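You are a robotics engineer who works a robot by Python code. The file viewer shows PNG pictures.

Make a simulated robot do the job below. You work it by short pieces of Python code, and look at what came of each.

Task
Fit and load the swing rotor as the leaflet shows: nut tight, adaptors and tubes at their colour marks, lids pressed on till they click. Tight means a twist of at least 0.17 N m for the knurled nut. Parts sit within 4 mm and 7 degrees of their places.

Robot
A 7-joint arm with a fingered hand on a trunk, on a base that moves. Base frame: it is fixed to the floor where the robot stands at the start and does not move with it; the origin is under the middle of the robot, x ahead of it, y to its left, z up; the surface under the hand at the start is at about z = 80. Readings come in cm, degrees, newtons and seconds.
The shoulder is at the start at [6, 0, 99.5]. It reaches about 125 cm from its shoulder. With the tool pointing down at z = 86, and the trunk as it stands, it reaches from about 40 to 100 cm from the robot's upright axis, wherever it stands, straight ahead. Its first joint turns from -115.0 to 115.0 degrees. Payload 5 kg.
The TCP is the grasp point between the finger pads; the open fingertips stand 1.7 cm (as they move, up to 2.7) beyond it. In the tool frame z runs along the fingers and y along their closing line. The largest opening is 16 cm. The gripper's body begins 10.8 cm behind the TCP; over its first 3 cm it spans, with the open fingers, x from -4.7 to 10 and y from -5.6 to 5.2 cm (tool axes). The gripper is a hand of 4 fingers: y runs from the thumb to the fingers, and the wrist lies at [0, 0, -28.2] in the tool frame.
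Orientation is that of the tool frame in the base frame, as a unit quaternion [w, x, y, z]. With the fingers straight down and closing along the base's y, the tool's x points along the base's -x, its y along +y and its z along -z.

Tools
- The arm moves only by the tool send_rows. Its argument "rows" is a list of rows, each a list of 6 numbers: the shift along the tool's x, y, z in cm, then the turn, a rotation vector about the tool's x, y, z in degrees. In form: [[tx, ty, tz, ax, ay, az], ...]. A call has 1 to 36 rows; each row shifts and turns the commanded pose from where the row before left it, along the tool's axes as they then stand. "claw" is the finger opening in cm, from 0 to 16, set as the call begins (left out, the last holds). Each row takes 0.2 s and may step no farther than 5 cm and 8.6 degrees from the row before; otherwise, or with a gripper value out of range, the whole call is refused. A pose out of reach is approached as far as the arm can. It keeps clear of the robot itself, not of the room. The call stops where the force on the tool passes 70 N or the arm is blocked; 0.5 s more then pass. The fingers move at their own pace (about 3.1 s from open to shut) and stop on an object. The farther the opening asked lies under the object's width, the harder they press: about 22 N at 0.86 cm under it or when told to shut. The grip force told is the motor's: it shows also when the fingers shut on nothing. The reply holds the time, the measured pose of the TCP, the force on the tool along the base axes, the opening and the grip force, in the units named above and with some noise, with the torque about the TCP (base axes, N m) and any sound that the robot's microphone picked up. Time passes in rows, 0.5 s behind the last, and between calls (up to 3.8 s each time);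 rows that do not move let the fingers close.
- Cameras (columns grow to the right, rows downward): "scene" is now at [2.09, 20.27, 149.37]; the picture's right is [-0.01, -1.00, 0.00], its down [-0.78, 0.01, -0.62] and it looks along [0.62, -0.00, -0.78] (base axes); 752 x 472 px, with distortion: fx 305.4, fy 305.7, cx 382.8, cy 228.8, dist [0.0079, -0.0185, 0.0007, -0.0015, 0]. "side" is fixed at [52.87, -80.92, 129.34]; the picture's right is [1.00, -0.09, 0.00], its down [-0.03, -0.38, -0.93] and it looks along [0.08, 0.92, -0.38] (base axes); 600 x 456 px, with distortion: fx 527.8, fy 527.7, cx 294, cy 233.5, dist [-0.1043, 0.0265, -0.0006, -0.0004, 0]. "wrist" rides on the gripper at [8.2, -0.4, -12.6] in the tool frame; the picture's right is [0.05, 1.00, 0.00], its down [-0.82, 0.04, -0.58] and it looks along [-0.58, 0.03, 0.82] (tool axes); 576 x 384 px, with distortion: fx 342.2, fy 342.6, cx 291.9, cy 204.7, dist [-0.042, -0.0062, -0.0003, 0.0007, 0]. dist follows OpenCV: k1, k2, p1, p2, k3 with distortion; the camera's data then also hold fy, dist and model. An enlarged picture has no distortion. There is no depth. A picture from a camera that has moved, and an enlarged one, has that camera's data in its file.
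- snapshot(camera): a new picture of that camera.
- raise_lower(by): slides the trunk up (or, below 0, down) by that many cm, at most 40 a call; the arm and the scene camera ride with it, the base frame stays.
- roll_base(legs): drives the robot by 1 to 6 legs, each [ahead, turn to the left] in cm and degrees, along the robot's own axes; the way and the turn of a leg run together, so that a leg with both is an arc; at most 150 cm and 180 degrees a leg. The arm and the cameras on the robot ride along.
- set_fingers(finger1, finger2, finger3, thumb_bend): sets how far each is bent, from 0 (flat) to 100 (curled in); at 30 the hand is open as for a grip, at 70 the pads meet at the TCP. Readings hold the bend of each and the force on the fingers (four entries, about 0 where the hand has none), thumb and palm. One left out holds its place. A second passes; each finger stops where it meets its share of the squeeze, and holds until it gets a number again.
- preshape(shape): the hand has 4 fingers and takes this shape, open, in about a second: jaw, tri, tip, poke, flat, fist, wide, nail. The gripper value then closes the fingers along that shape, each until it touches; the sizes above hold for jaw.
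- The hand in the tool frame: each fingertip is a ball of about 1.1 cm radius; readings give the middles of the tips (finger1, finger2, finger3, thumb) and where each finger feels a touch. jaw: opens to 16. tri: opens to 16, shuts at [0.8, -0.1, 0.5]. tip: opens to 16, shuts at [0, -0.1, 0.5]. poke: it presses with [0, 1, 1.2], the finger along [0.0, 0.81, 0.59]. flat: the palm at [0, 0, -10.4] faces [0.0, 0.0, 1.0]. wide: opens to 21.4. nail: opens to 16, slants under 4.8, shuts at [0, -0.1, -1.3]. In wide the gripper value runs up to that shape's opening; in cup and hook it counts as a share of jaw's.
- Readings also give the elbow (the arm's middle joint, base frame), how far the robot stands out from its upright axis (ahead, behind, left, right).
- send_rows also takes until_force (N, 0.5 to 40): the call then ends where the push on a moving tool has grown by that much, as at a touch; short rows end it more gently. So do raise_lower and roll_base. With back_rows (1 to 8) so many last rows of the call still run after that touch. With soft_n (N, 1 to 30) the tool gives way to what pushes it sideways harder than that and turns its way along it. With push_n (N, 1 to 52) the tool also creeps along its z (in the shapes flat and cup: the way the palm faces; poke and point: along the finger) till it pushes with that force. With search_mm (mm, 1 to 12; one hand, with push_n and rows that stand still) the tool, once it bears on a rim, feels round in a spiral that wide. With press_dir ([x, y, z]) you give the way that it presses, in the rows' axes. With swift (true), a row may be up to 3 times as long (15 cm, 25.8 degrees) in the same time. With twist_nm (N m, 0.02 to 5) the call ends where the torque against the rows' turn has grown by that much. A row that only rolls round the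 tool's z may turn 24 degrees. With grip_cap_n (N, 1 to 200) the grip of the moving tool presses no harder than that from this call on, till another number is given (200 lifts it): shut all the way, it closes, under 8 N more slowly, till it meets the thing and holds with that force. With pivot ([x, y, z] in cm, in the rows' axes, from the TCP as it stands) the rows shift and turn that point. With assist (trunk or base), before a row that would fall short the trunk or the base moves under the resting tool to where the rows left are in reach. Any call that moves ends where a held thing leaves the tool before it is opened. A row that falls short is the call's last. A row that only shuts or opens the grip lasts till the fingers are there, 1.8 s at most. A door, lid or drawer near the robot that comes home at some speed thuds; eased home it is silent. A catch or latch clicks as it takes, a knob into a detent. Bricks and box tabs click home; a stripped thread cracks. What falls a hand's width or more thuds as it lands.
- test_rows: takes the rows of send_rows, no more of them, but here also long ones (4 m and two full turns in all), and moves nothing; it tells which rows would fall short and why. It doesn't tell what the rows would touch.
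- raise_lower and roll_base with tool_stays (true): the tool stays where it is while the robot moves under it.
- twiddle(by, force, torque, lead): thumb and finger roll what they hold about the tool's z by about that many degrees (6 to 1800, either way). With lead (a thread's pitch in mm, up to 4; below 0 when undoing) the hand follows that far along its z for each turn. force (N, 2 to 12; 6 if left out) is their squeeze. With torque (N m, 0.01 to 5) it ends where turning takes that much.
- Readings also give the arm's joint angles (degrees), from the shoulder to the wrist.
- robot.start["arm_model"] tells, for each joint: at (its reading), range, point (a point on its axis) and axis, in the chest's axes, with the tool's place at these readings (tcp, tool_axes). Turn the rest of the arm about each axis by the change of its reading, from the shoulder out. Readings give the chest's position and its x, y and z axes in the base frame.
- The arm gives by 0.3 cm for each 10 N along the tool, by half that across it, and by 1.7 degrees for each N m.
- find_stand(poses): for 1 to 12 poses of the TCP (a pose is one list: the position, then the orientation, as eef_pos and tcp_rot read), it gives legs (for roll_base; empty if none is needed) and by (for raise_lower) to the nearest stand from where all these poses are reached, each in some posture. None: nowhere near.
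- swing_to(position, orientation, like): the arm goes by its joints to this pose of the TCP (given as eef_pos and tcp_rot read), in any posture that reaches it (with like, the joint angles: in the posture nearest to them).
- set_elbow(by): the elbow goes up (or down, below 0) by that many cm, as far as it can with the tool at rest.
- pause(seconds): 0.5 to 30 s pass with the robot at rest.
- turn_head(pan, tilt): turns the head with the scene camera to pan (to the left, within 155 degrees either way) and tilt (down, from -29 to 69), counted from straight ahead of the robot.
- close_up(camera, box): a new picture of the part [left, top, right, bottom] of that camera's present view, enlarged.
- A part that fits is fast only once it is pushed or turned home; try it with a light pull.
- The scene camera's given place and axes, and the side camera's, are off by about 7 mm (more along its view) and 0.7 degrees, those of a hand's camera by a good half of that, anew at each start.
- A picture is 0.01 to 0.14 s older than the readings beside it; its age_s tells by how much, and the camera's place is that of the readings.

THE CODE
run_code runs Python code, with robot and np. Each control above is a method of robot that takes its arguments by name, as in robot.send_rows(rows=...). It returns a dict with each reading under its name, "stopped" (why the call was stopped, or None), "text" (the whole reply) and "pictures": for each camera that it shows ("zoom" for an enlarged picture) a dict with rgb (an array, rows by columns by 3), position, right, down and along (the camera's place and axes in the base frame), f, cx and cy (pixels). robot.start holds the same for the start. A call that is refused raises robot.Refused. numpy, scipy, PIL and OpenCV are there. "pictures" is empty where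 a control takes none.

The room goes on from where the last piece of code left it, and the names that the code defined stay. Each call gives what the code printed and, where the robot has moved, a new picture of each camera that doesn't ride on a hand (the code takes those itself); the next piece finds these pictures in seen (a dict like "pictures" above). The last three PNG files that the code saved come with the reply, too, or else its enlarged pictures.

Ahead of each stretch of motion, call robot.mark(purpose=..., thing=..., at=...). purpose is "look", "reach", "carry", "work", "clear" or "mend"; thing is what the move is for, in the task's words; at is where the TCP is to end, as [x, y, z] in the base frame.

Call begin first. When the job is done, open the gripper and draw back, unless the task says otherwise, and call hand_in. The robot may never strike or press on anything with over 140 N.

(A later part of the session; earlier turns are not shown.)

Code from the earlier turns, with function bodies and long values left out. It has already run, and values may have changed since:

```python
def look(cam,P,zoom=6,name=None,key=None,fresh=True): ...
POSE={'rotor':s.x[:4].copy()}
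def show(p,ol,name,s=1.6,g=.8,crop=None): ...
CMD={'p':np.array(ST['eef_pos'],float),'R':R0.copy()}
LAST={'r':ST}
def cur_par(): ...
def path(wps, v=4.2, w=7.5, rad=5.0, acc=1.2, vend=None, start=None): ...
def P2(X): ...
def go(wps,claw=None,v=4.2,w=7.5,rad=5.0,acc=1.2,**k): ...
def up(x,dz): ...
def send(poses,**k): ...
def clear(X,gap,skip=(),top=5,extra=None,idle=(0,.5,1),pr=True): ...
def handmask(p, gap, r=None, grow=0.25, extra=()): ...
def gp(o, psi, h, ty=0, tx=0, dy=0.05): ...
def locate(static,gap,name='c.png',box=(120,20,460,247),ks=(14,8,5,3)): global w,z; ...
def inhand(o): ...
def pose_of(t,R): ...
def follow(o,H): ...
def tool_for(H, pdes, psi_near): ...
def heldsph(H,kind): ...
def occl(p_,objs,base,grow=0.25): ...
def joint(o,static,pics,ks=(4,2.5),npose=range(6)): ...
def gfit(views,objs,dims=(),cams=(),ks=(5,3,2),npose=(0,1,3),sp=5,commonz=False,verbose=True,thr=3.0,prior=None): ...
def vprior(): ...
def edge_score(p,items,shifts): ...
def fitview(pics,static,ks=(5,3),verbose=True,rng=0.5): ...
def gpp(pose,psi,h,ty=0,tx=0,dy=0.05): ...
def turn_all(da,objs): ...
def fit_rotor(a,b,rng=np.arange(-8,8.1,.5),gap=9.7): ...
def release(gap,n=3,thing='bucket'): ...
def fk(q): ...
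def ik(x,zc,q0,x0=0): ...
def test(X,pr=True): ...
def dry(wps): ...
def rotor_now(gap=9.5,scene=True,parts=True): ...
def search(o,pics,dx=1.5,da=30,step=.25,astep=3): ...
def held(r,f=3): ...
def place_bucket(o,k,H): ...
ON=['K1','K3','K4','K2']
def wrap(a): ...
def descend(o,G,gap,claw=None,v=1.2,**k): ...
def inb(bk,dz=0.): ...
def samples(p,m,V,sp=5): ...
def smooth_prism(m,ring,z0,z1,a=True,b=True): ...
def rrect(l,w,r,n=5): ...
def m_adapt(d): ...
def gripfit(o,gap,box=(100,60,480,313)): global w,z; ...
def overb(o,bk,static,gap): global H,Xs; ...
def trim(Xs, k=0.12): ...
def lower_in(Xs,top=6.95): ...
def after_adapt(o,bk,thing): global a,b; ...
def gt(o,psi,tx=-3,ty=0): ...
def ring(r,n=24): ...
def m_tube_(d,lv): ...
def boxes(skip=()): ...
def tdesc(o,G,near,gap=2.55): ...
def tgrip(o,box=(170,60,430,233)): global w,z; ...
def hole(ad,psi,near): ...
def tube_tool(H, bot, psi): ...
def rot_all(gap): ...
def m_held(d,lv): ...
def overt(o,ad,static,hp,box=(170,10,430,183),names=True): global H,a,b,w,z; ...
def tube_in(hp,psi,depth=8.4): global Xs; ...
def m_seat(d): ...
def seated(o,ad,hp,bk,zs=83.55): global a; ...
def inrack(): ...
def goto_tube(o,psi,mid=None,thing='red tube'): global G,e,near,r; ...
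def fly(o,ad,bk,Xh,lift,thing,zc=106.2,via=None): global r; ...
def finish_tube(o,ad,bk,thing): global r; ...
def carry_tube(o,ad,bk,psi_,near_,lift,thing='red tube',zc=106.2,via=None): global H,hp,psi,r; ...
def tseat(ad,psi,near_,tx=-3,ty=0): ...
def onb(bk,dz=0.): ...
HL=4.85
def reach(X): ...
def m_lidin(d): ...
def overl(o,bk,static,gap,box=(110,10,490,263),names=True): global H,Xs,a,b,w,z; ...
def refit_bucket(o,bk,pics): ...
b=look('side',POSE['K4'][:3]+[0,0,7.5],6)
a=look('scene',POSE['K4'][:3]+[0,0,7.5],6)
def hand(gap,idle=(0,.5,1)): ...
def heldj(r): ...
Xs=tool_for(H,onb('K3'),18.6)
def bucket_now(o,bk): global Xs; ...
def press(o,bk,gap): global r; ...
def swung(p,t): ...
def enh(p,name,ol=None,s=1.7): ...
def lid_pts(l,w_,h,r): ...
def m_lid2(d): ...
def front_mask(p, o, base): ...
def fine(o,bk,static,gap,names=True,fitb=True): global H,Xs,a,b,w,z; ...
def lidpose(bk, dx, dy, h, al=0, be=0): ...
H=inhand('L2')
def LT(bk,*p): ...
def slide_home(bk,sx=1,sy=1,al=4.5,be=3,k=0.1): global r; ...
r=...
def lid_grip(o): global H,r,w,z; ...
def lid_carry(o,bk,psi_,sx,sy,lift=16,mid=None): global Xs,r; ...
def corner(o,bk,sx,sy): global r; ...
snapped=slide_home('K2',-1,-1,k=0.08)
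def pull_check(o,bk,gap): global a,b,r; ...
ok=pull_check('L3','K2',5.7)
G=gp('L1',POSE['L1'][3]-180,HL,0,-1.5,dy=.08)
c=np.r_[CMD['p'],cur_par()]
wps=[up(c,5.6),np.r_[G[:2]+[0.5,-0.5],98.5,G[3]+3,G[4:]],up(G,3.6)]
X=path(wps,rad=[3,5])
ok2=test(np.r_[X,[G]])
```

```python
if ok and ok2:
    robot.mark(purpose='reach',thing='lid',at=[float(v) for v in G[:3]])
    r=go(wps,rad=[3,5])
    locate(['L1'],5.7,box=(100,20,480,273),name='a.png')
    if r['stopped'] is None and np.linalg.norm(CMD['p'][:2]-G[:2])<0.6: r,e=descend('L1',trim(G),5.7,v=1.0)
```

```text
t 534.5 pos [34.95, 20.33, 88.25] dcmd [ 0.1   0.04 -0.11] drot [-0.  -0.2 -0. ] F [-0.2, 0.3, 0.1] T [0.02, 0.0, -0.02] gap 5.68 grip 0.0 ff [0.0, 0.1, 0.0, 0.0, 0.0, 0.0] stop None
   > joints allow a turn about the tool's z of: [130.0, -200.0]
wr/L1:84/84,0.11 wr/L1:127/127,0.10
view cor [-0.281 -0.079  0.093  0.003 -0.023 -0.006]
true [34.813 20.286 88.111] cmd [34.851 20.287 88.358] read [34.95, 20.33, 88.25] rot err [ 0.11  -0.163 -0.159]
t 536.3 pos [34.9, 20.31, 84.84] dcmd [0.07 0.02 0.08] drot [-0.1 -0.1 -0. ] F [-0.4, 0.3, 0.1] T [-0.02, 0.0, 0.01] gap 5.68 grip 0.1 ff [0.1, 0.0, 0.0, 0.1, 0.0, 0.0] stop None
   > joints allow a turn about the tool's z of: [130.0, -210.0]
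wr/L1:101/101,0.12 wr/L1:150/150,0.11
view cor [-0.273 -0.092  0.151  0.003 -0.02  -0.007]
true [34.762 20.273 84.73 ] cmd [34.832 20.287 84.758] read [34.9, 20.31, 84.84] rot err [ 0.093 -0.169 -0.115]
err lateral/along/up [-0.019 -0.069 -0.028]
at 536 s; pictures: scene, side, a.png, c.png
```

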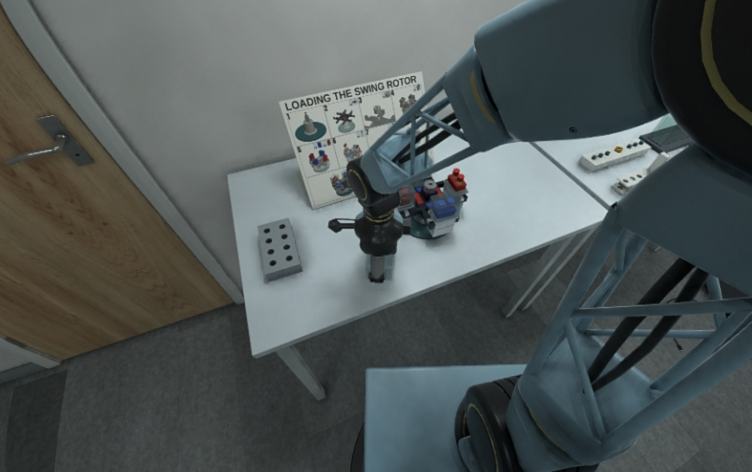

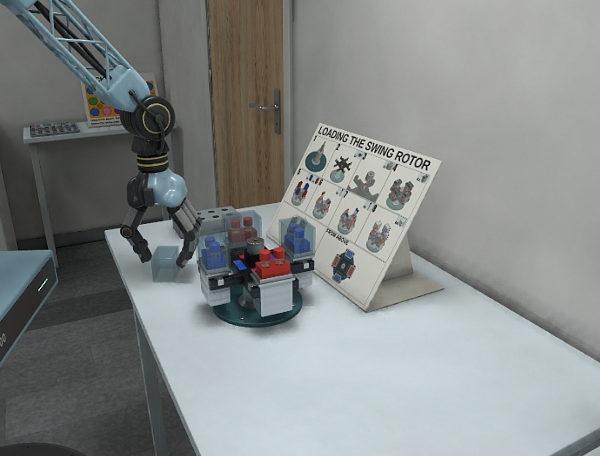

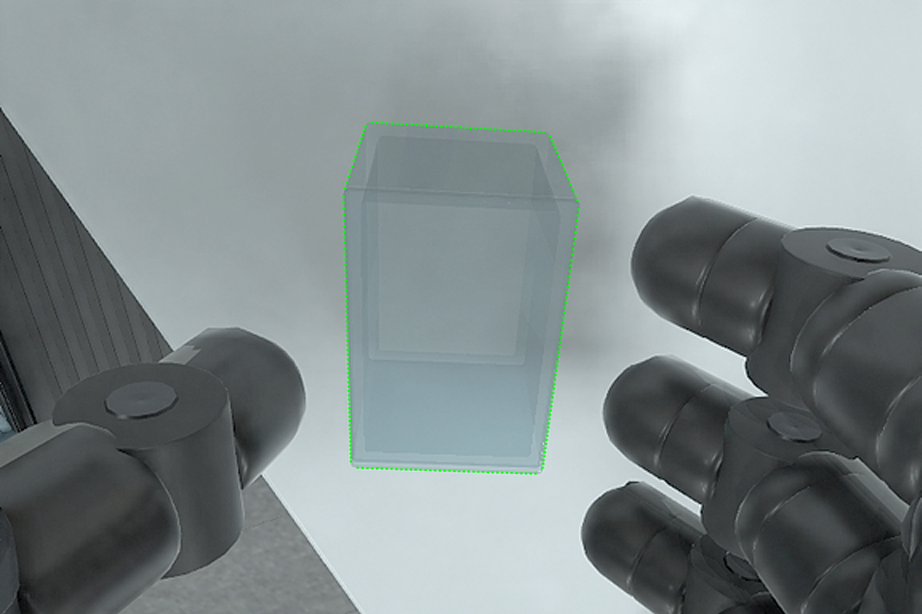

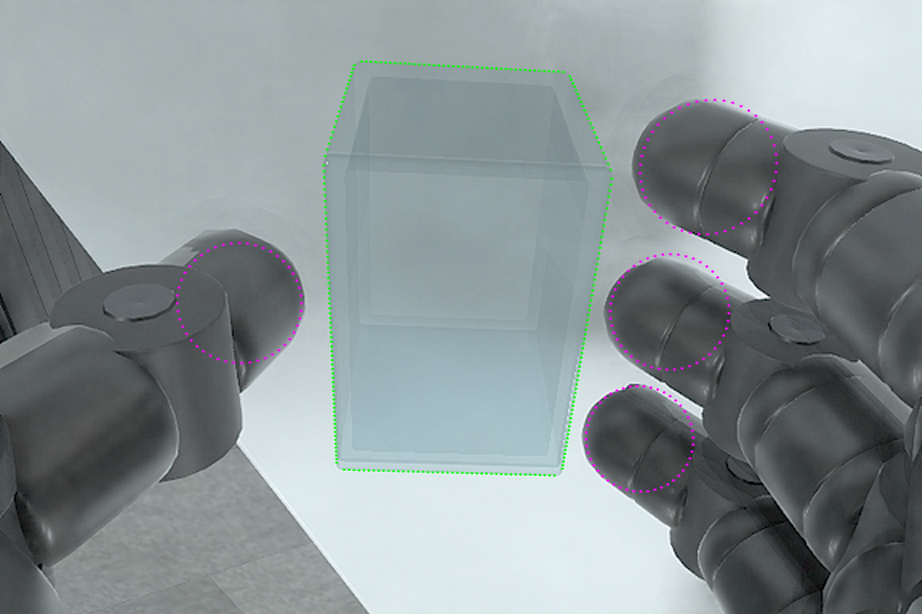

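```python
ok=np.abs(e[:2]).max()<0.2 and lid_grip('L1') and lid_carry('L1','K1',-161.4,1,1,lift=19,mid=np.r_[45,10,104.2,-127,-1.5,0])
```

```text
t 537.6 pos [34.91, 20.32, 84.83] dcmd [0.15 0.05 0.1 ] drot [-0.  -0.2 -0. ] F [0.3, 0.4, 0.2] T [0.01, -0.02, -0.03] gap 4.25 grip 9.6 ff [2.3, 2.8, 2.4, 0.1, 7.5, 0.0] stop None
   > mean force: [0.02, 0.12, 0.07]
   > touch: [[2.98, 2.32, 0.55], [-0.04, 2.29, 0.68], [-3.01, 2.4, 0.61], [-0.04, -2.26, 0.48]]
   > joints allow a turn about the tool's z of: [130.0, -210.0]
wr/L1:170/170,0.18
L1 [34.776 20.294 79.906 84.898  0.     0.   ]
in hand [ 0.016 -0.117  4.809]
si/rotor:615/982,0.51 sc/rotor:614/1003,0.51
rotor [53.412  6.651 86.746 18.739 -0.028  0.032]
si/K1:331/374,0.19 sc/K1:270/375,0.51
K1 [  55.964   -1.018   82.944 -161.173    0.055    0.122]
[[-3.09, 3.11, 9.99], [-1.25, 1.26, 9.93], [-0.09, 0.09, 8.19], [0.0, 0.0, 6.09], [0.0, 0.0, 4.54], [0.0, 0.0, 3.55], [0.0, 0.0, 3.1]]
every row is in reach
[(3.47, 'R7', 'held', 13), (3.5, 'R0', 'held', 13), (4.22, 'table', 'held', 0), (4.57, 'L3', 'held', 8), (4.65, 'L2', 'held', 8)]
[(1.07, 'R0', 'ttip', 1), (1.35, 'nut', 'ttip', 0), (1.39, 'R7', 'ttip', 1), (1.55, 'AR2', 'ftip', 0), (2.5, 'rotor', 'tnail', 0)]
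[(0.85, 'nut', 'ttip', 0), (1.95, 'AR2', 'ftip', 0), (1.98, 'R0', 'ftip', 0), (2.09, 'rotor', 'tnail', 0), (2.1, 'R7', 'ftip', 0)]
t 542.0 pos [56.11, -0.88, 97.34] dcmd [ 0.16  0.14 -0.01] drot [ 0.3 -0.   0.5] F [-0.3, -0.3, -0.2] T [0.01, 0.02, -0.01] gap 4.23 grip 9.4 ff [2.4, 3.1, 2.4, 0.0, 7.9, 0.0] stop None
   > touch: [[2.99, 2.33, 0.59], [-0.03, 2.18, 0.63], [-2.97, 2.14, 0.57], [-0.03, -2.31, 0.36]]
   > joints allow a turn about the tool's z of: [100.0, -180.0]
view cor [-0.061  0.081  0.064 -0.015 -0.018  0.001]
wr/L1:166/167,0.83 sc/L1:118/122,0.64 si/L1:196/203,0.19
L1 [55.946 -0.969 92.455 19.27   0.591  0.173]
wr/K1:312/482,0.30 sc/K1:235/353,0.84 si/K1:148/258,0.34
K1 [  55.961   -1.028   82.944 -161.101    0.055    0.122]
pred [56.002 -1.019 92.576 18.827 -0.    -0.   ]
off along/across/up [-0.005 -0.061  3.015] yaw 0.3714961390168128 tilt [0.591 0.173]
at 542 s; pictures: scene, side, c.png, b.png, a.png
```

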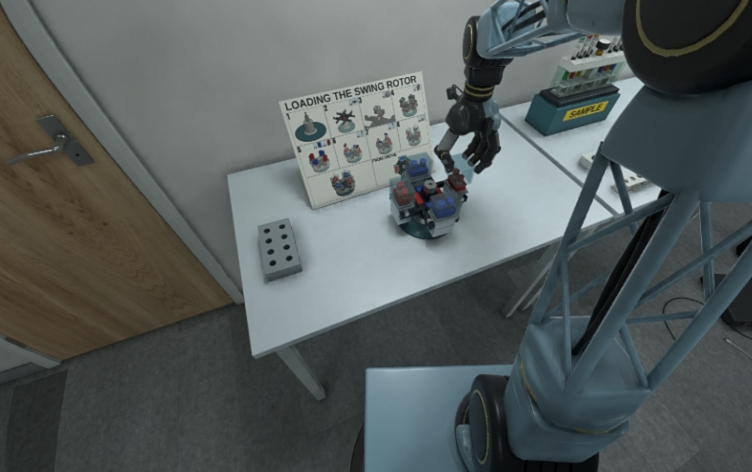

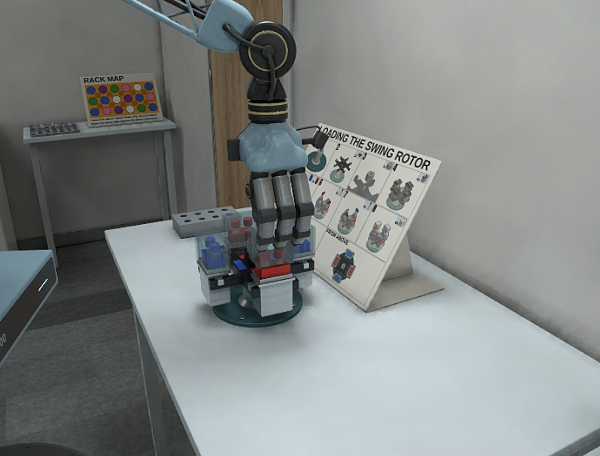

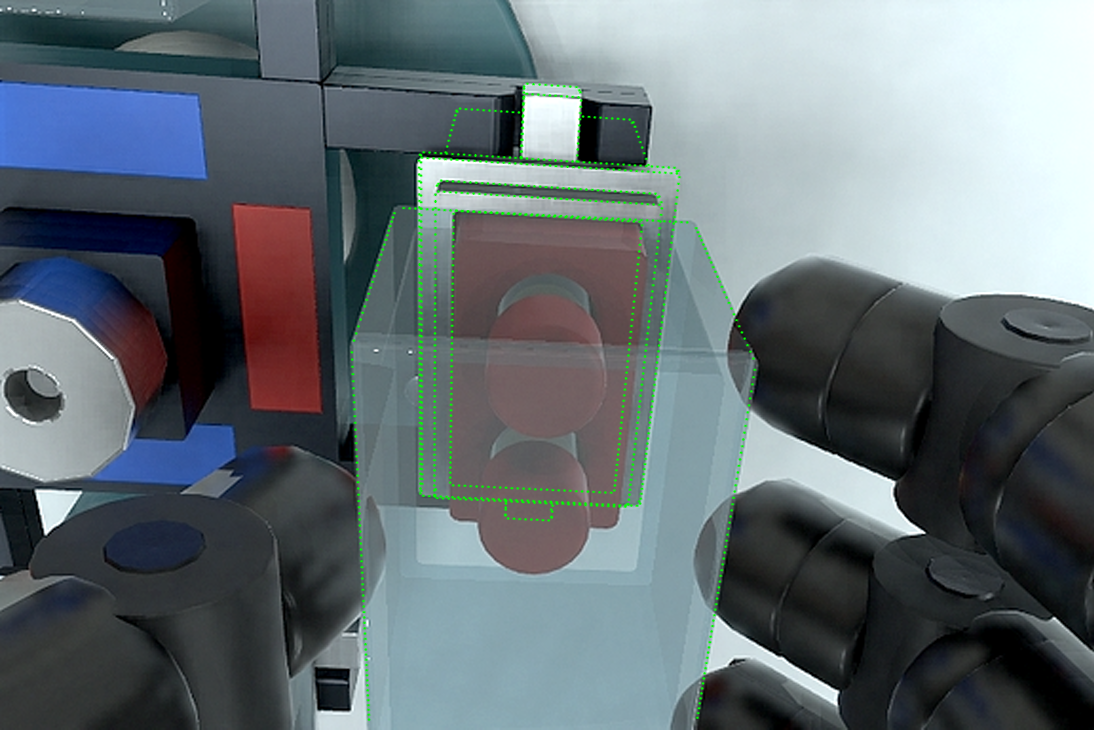

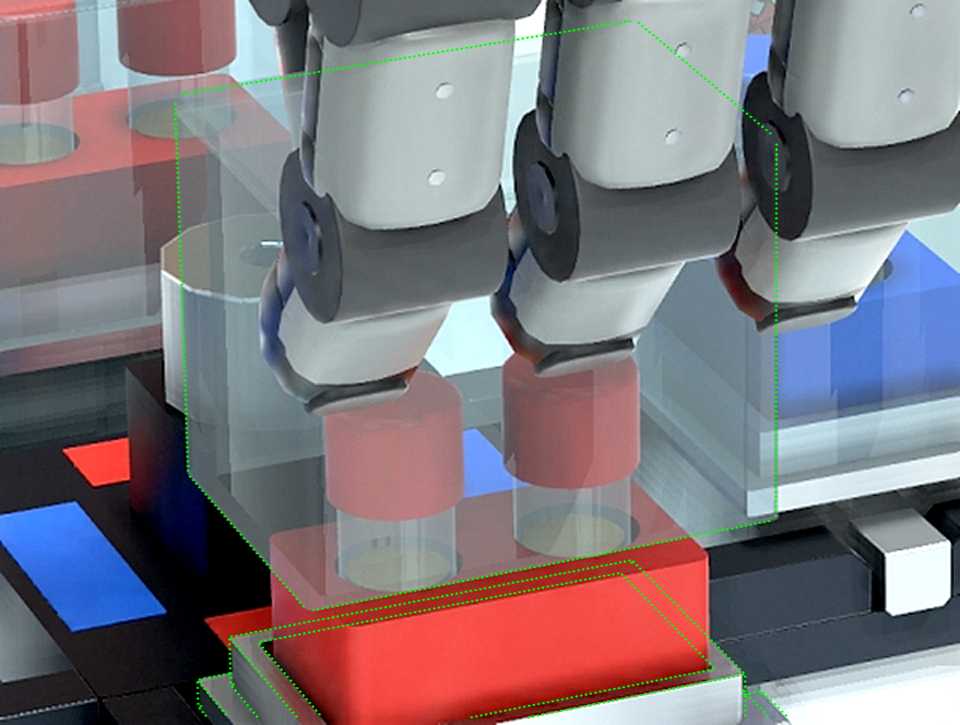

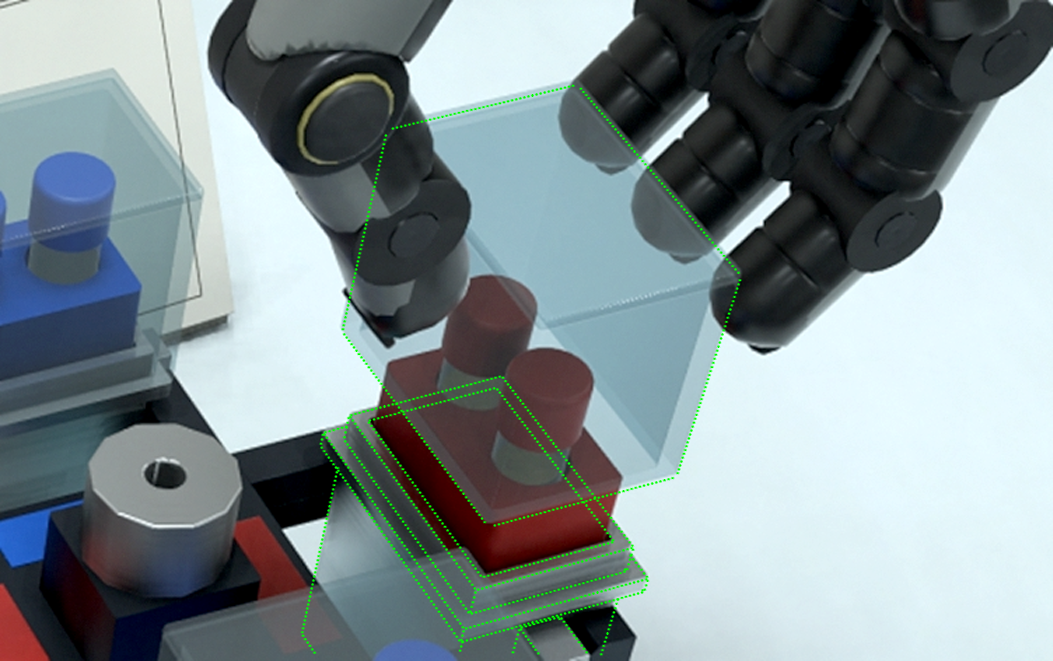

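```python
if ok: ok=corner('L1','K1',1,1)
```

```text
every row is in reach
t 543.8 pos [55.63, -1.75, 95.06] dcmd [-0.13 -0.05 -0.05] drot [ 0. -0. -0.] F [0.2, -0.1, -0.1] T [-0.02, 0.01, 0.03] gap 4.23 grip 9.1 ff [2.4, 3.0, 2.4, 0.0, 7.9, 0.0] stop None
   > touch: [[3.07, 2.35, 0.56], [0.0, 2.23, 0.5], [-3.03, 2.21, 0.62], [-0.06, -2.3, 0.35]]
   > joints allow a turn about the tool's z of: [110.0, -150.0]
view cor [-0.09   0.162  0.006 -0.019 -0.027 -0.004]
wr/L1:165/166,0.57 sc/L1:85/106,0.25 si/L1:179/197,0.75
L1 [55.778 -1.385 90.203 18.721  5.043 -1.31 ]
wr/K1:342/527,0.38 sc/K1:247/344,0.95 si/K1:415/600,0.56
K1 [  55.971   -1.039   82.944 -160.935    0.055    0.122]
pred [55.784 -1.383 90.177 18.899  5.229 -1.381]
off along/across/up [0.295 0.264 0.762] yaw -0.3442709670250679 tilt [ 5.043 -1.31 ]
at 544 s; pictures: scene, side, c.png, b.png, a.png
```

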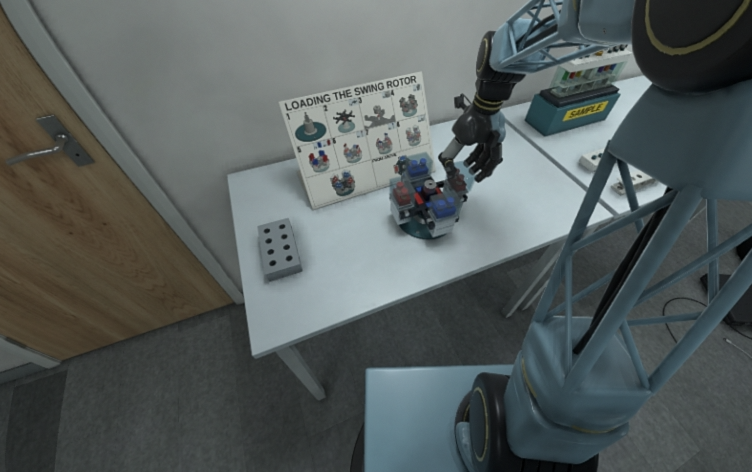

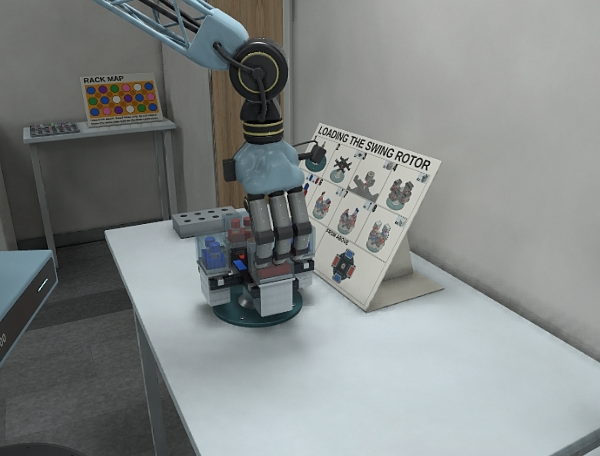

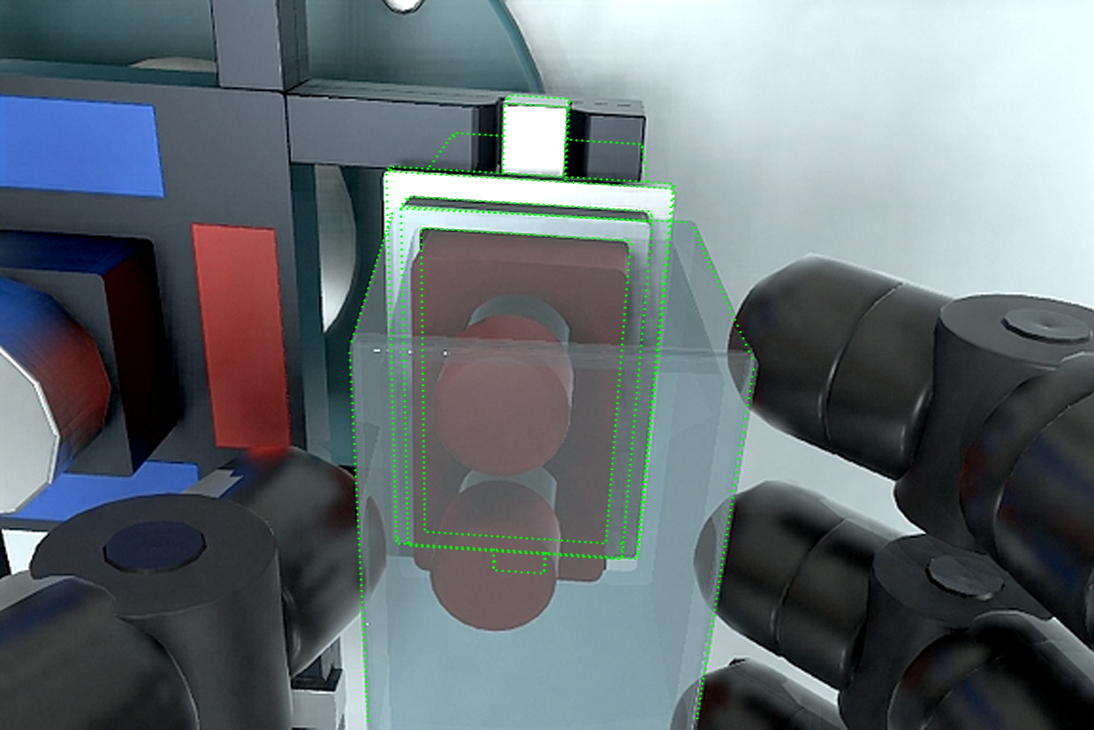

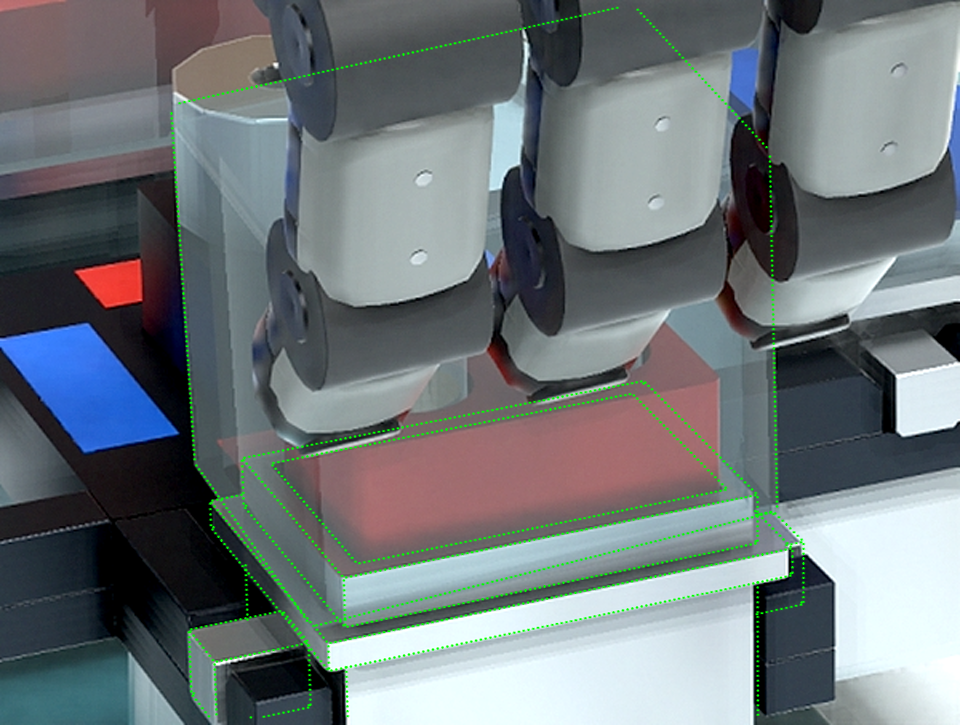

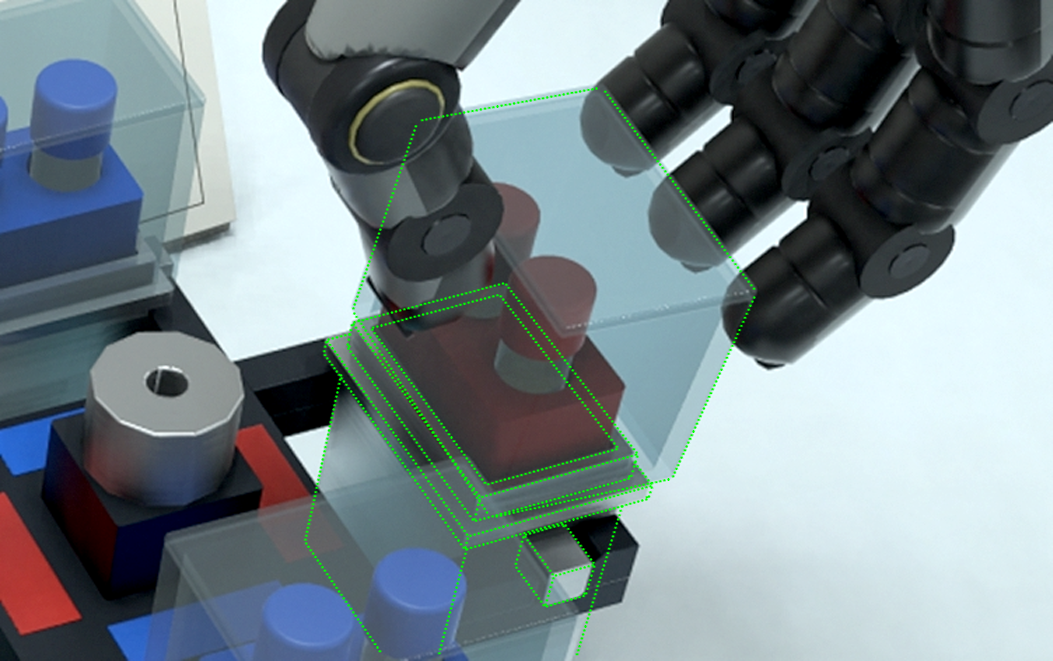

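```python
snapped=slide_home('K1',1,1,k=0.1); print(snapped); fine('L1','K1',['rotor','nut'],4.6)
```

```text
t 546.6 pos [56.07, -1.03, 94.44] dcmd [0.03 0.01 0.1 ] drot [0.3 0.  0.2] F [-0.6, -1.0, 0.7] T [-0.05, -0.01, 0.02] gap 4.23 grip 9.2 ff [2.6, 3.4, 2.6, 0.0, 7.8, 0.0] stop stopped in row 10: the force on the tool changed by as much as was asked; the commanded pose now lies on the row's line, as far along as the tool got
   > touch: [[2.96, 2.35, 0.61], [-0.05, 2.31, 0.56], [-2.97, 2.16, 0.58], [-0.01, -2.34, 0.39]]
   > joints allow a turn about the tool's z of: [100.0, -170.0]
   > heard: snap
   > stopped in row 10: the force on the tool changed by as much as was asked; the commanded pose now lies on the row's line, as far along as the tool got
True
view cor [-0.044  0.118  0.071 -0.021 -0.038  0.063]
wr/L1:167/167,0.42 sc/L1:82/99,1.15 si/L1:192/200,0.21
L1 [55.98  -0.967 89.419 18.825  0.088 -0.077]
wr/K1:322/476,0.37 sc/K1:189/330,1.09 si/K1:437/618,0.52
K1 [  55.99    -1.001   82.944 -160.872    0.055    0.122]
pred [55.995 -0.979 89.444 19.065  0.     0.   ]
off along/across/up [-0.001 -0.036 -0.022] yaw -0.30320614416336866 tilt [ 0.088 -0.077]
at 547 s; pictures: scene, side, c.png, b.png, a.png
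```

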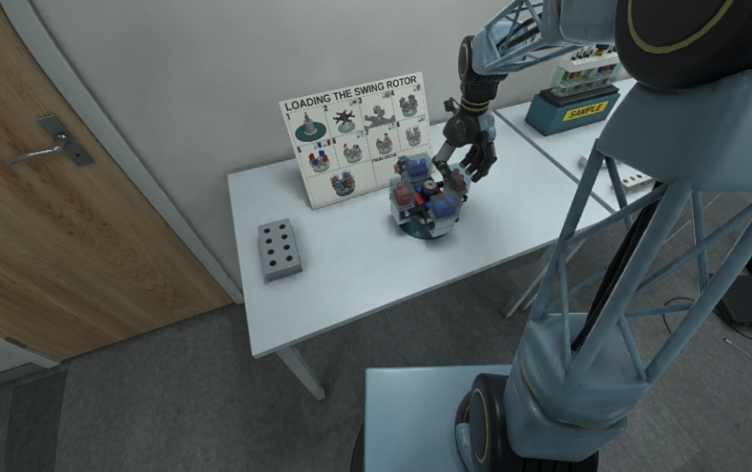

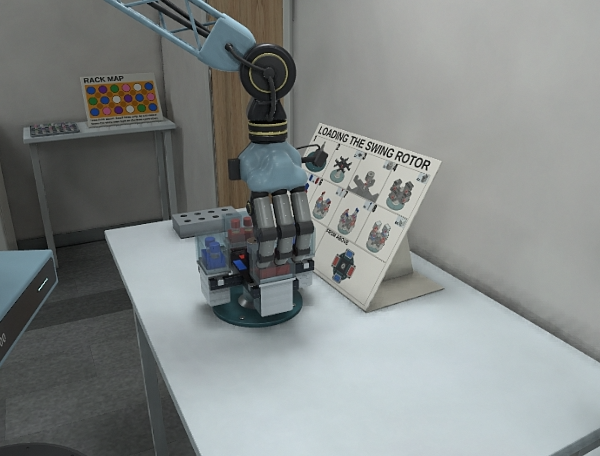

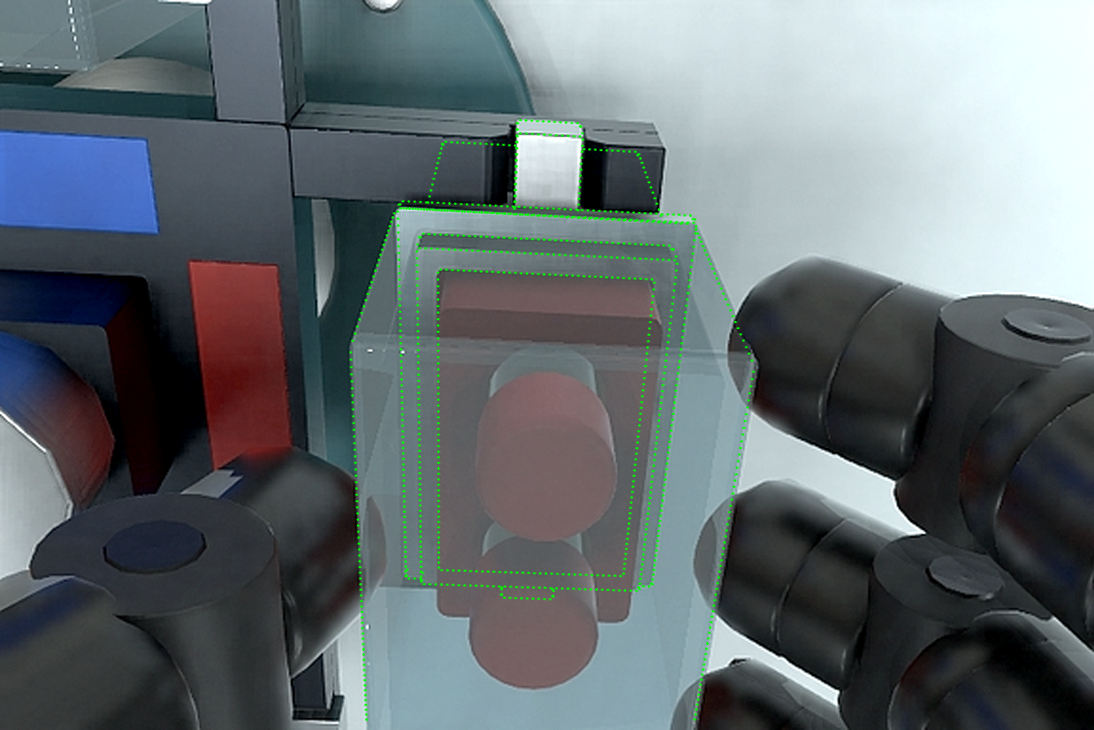

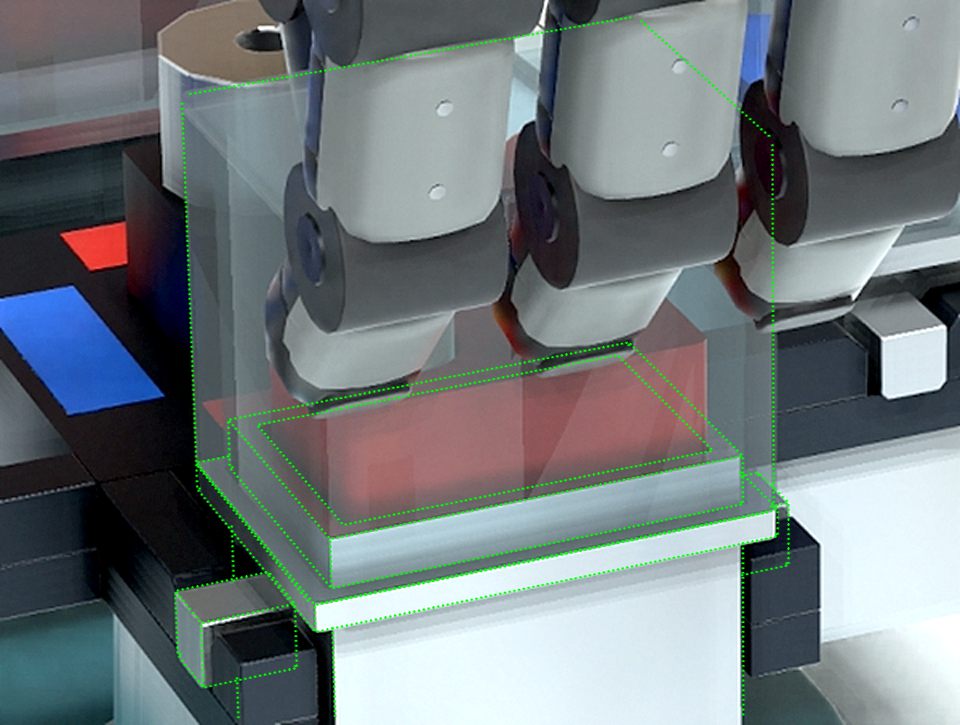

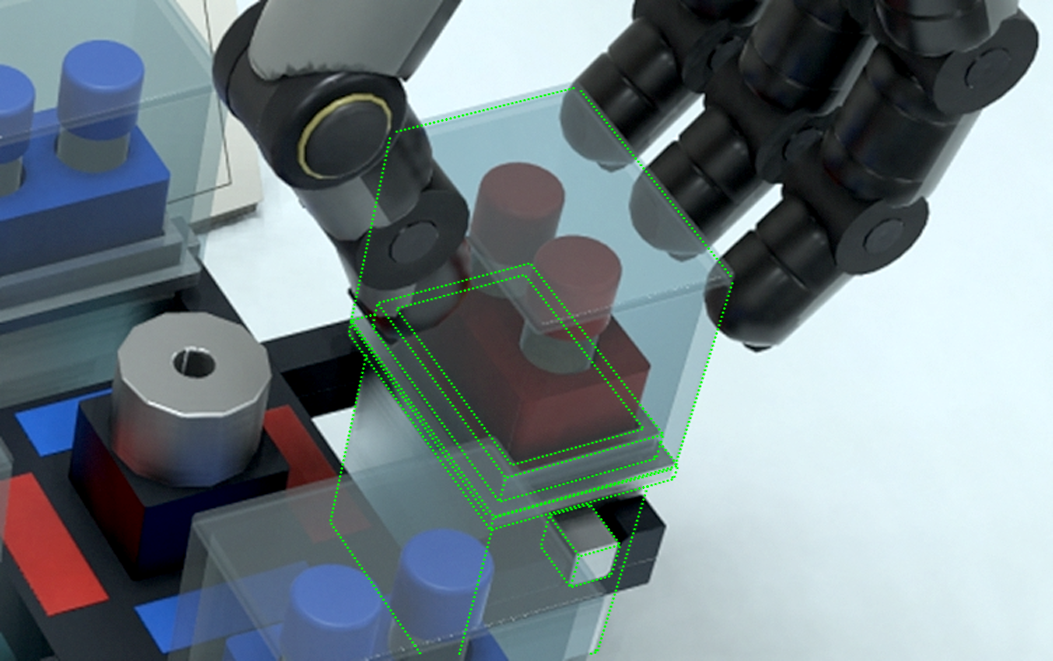

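```python
ok=pull_check('L1','K1',5.7); print(ok)
```

```text
t 547.5 pos [56.12, -0.94, 94.53] dcmd [ 0.1   0.05 -0.12] drot [0.4 0.1 0.2] F [0.2, -1.2, -3.6] T [0.02, -0.02, -0.01] gap 4.23 grip 9.2 ff [2.3, 3.1, 2.4, 0.0, 7.6, 0.1] stop None
   > mean force: [-0.15, -0.41, -3.01]
   > touch: [[2.99, 2.24, 0.65], [0.0, 2.09, 0.65], [-3.03, 2.25, 0.6], [-0.05, -2.27, 0.43]]
   > joints allow a turn about the tool's z of: [100.0, -170.0]
t 548.4 pos [56.0, -0.79, 94.46] dcmd [-0.02  0.2   0.21] drot [0.3 0.  0.2] F [2.0, -0.3, 1.4] T [-0.07, 0.01, -0.04] gap 4.22 grip 9.1 ff [2.7, 3.2, 2.5, 0.0, 7.8, 0.0] stop None
   > touch: [[2.99, 2.29, 0.64], [-0.01, 2.29, 0.68], [-3.0, 2.19, 0.65], [0.01, -2.33, 0.41]]
   > joints allow a turn about the tool's z of: [100.0, -170.0]
t 549.9 pos [56.11, -0.81, 94.23] dcmd [ 0.09  0.18 -0.02] drot [0.4 0.  0.2] F [-0.5, -0.4, 0.5] T [0.0, 0.0, -0.02] gap 5.65 grip 0.0 ff [0.0, 0.0, 0.0, 0.0, 0.0, 0.0] stop None
   > mean force: [0.04, -0.14, 0.74]
   > joints allow a turn about the tool's z of: [100.0, -170.0]
si/rotor:467/716,0.54 sc/rotor:684/1260,0.53
rotor [53.418  6.65  86.746 18.683 -0.028  0.032]
si/L1:103/114,0.24 si/K1:369/482,0.26 sc/L1:52/66,0.48 sc/K1:164/336,0.86
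L1 [  55.986   -0.866   89.408 -161.553    0.       0.   ]
K1 [  56.008   -0.877   82.917 -160.958    0.055    0.122]
True
at 550 s; pictures: scene, side, b.png, a.png
```

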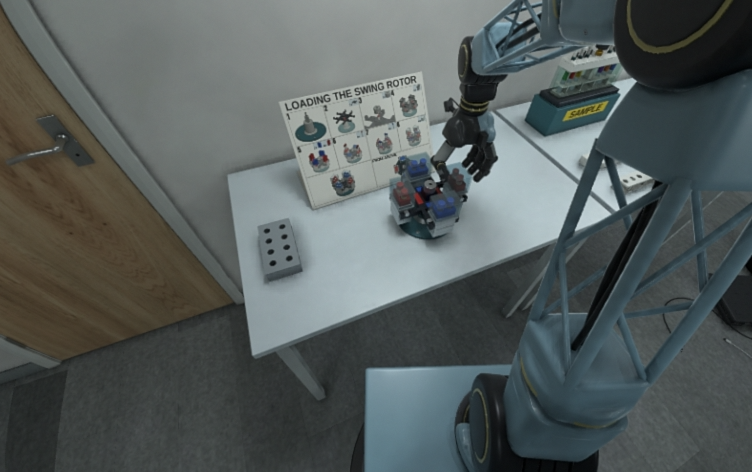

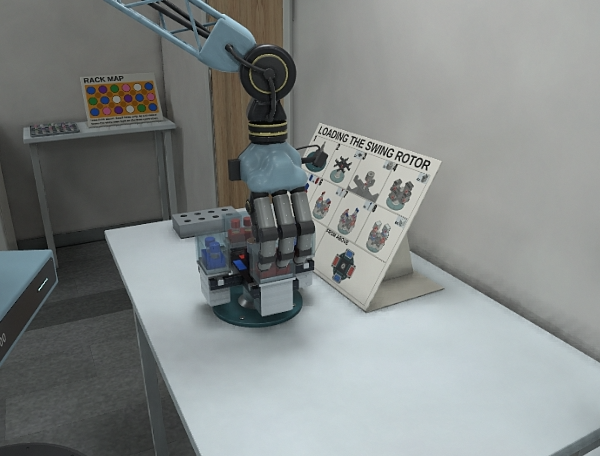

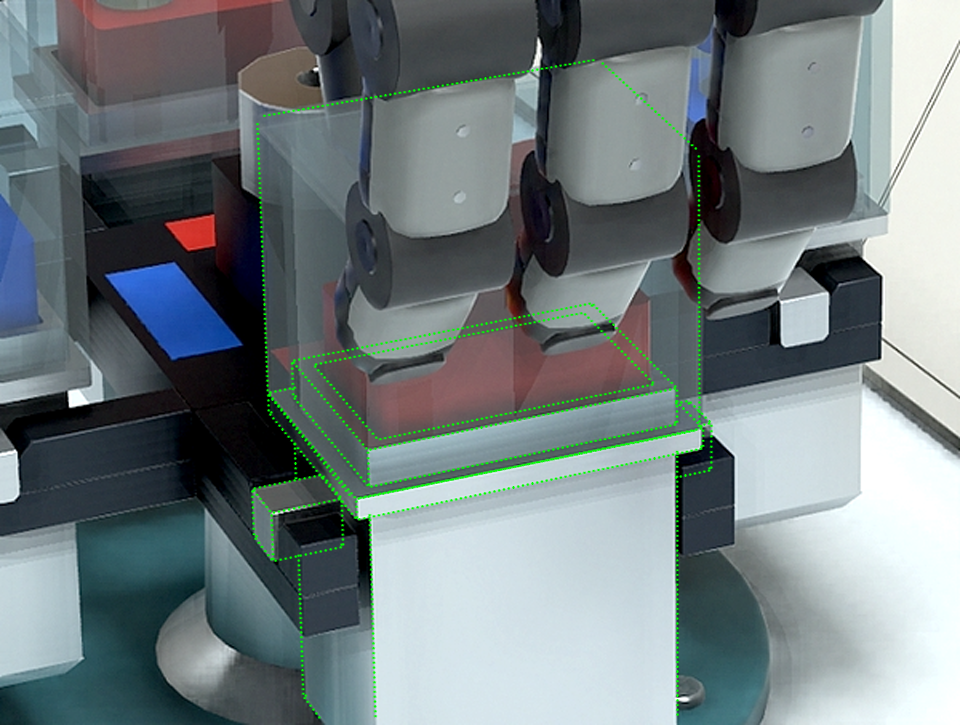

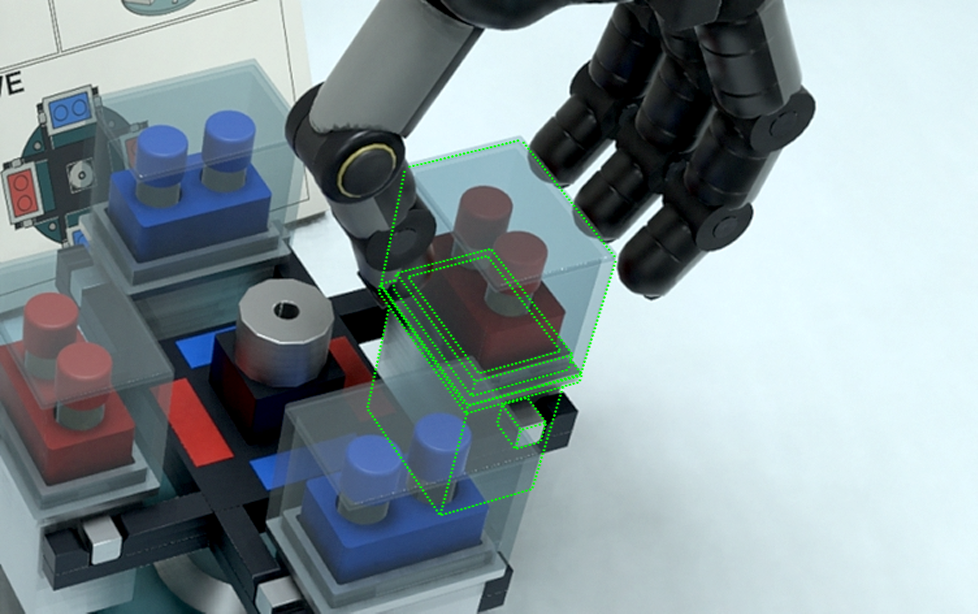

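```python
import inspect
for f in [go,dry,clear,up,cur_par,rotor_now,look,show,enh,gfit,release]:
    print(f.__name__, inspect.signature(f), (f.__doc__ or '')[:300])
print(cur_par())
print(type(CMD), CMD)
print({k:np.round(v,2).tolist() for k,v in POSE.items()})
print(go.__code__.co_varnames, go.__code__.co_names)
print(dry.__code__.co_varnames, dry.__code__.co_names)
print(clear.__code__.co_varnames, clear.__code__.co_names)
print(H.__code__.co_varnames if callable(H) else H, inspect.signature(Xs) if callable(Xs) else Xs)
```

```text
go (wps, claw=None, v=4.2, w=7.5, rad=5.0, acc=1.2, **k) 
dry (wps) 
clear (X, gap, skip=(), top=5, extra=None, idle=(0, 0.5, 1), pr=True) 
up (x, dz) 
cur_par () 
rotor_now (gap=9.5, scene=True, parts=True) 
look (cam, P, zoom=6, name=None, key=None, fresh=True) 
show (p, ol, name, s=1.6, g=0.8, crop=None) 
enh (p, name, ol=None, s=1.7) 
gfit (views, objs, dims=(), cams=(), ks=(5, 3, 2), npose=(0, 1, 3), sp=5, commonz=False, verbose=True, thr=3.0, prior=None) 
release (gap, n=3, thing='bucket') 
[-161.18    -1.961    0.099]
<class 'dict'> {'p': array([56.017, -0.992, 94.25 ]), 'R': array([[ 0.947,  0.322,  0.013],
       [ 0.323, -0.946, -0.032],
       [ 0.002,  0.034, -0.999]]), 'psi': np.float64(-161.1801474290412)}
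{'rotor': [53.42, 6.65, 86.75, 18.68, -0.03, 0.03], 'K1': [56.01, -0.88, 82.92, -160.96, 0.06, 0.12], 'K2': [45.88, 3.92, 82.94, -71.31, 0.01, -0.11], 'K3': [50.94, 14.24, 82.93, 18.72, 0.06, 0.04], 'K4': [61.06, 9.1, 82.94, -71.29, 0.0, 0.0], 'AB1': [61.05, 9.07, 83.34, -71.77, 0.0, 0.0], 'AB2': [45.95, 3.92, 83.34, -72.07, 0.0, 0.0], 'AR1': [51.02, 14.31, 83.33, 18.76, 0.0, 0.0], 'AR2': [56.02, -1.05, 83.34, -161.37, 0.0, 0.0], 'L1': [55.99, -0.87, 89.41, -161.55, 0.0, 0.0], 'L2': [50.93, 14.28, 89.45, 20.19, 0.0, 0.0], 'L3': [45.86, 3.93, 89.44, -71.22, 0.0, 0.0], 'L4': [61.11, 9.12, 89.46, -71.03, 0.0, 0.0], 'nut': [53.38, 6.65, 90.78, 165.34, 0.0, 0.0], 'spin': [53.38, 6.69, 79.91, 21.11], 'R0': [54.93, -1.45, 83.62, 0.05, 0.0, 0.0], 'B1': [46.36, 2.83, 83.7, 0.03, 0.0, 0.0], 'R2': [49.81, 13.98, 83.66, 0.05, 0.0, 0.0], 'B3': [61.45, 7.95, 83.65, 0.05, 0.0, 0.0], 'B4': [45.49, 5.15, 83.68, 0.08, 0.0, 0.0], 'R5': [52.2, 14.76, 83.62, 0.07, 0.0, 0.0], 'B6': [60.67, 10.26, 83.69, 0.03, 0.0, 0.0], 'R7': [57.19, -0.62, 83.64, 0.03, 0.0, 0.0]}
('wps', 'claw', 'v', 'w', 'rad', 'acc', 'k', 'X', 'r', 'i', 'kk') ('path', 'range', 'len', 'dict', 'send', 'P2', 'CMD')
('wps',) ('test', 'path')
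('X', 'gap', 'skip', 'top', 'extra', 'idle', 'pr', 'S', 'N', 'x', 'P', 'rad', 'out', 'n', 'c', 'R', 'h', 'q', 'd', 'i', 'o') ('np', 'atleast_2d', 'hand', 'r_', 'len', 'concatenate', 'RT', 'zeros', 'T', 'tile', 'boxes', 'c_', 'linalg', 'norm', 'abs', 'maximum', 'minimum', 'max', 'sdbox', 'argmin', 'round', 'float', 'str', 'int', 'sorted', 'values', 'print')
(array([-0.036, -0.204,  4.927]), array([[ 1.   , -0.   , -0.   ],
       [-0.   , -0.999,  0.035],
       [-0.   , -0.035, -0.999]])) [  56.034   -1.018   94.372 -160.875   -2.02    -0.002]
at 550 s; pictures: none, as the robot has not moved
```

```python
x0=np.r_[CMD['p'],cur_par()]
print(x0)
w1=x0+[0,0,7,0,0,0]
w2=np.r_[55.0,-8.0,112,x0[3],0,0]
print(dry([w1,w2]))
for f in np.linspace(0,1,6):
    clear(x0+(w1-x0)*f,5.7,top=3)
for f in np.linspace(0,1,5):
    clear(w1+(w2-w1)*f,5.7+(16-5.7)*f,top=3)
```

```text
[  56.017   -0.992   94.25  -161.18    -1.961    0.099]
every row is in reach
True
[(0.41, 'L1', 'ttip', 0), (0.82, 'nut', 'ttip', 0), (1.97, 'AR2', 'ftip', 0)]
[(0.45, 'L1', 'ttip', 0), (1.41, 'nut', 'tnail', 0), (2.17, 'R0', 'ftip', 0)]
[(1.14, 'L1', 'ttip', 0), (2.51, 'nut', 'tnail', 0), (2.83, 'R0', 'ftip', 0)]
[(2.27, 'L1', 'ttip', 0), (3.76, 'R7', 'ttip', 0), (3.79, 'nut', 'tnail', 0)]
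[(3.54, 'L1', 'ttip', 0), (4.87, 'R7', 'ttip', 0), (4.9, 'R0', 'ttip', 0)]
[(4.87, 'L1', 'ttip', 0), (6.07, 'R7', 'ttip', 0), (6.11, 'R0', 'ttip', 0)]
[(4.87, 'L1', 'ttip', 0), (6.07, 'R7', 'ttip', 0), (6.11, 'R0', 'ttip', 0)]
[(7.32, 'L1', 'tnail', 0), (8.42, 'R0', 'ttip', 0), (8.53, 'L3', 'tnail', 0)]
[(9.92, 'L1', 'tnail', 0), (10.57, 'L3', 'tnail', 0), (10.89, 'R0', 'tnail', 0)]
[(12.59, 'L1', 'tnail', 0), (12.93, 'L3', 'tnail', 0), (13.5, 'R0', 'tnail', 0)]
[(15.31, 'L1', 'tnail', 0), (15.48, 'L3', 'tnail', 0), (16.21, 'R0', 'tnail', 0)]
at 550 s; pictures: scene, side
```

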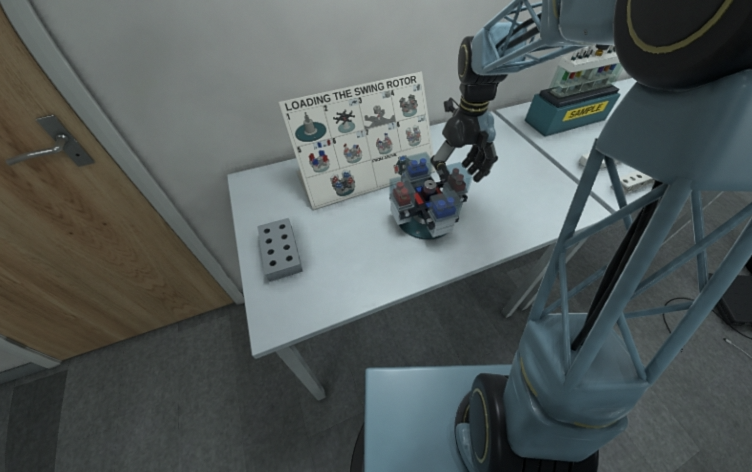

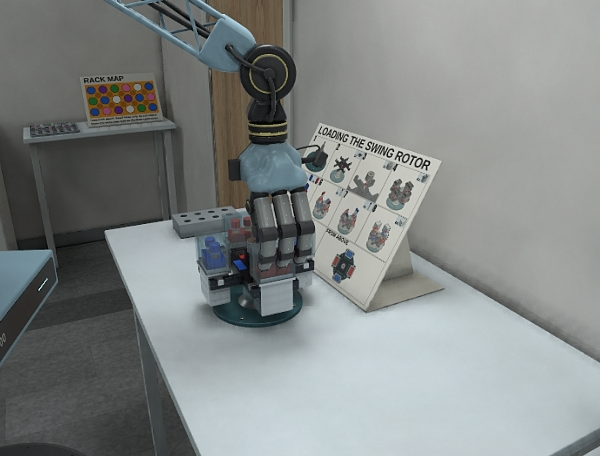

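```python
robot.mark(purpose='clear',thing='lid',at=[float(v) for v in w2[:3]])
r=go([x0+[0,0,5,0,0,0]])
r=go([w1+[0,0,1,0,0,0],w2],claw=14)
print(r['text'] if isinstance(r,dict) and 'text' in r else r)
```

```text
t 551.3 pos [56.04, -0.89, 99.3] dcmd [0.02 0.1  0.05] drot [0.4 0.  0.2] F [-1.1, 0.4, -0.4] T [-0.02, 0.0, 0.01] gap 5.65 grip 0.1 ff [0.1, 0.0, 0.0, 0.0, 0.1, 0.0] stop None
   > joints allow a turn about the tool's z of: [100.0, -200.0]
t 553.3 pos [55.06, -7.93, 112.02] dcmd [0.06 0.07 0.02] drot [-0.1  0.1  0.2] F [0.2, -0.5, 0.3] T [0.01, 0.01, -0.01] gap 13.97 grip 0.0 ff [0.0, 0.0, 0.0, 0.0, 0.0, 0.0] stop None
   > joints allow a turn about the tool's z of: [110.0, -230.0]
time_s: 553.3
eef_pos: [55.06, -7.93, 112.02]
tcp_rot: [0.001, 0.986, 0.165, -0.001]
ft_force: [0.2, -0.5, 0.3]
ft_torque: [0.01, 0.01, -0.01]
finger_gap: 13.97
grip_force: 0.0
shape: jaw
bend: [35.0, 35.0, 35.0, 35.0]
finger forces: [0.0, 0.0, 0.0, 0.0, 0.0, 0.0]
fingertips: [[3.03, 8.09, 0.58], [0.0, 8.03, 0.54], [-2.98, 8.09, 0.68], [0.03, -8.32, 0.47]]
joint angles: [11.4, 6.8, 3.8, 94.9, -0.6, 78.3, 63.5]
elbow: [9.43, -1.74, 145.14]
joints allow a turn about the tool's z of: [110.0, -230.0]
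trunk travel left (down, up): [-31.7, 67.3]
robot x, y, heading: [-6.86, -0.15, -0.2]
stands out: [71.9, 31.0, 35.0, 35.0]
chest position: [-6.4, 0.09, 96.16]
chest axes: [[1.0, -0.0001, -0.0001], [0.0001, 1.0, -0.0001], [0.0001, 0.0001, 1.0]]
head pan, tilt: [-0.4, 51.4]
at 553 s; pictures: scene, side
```

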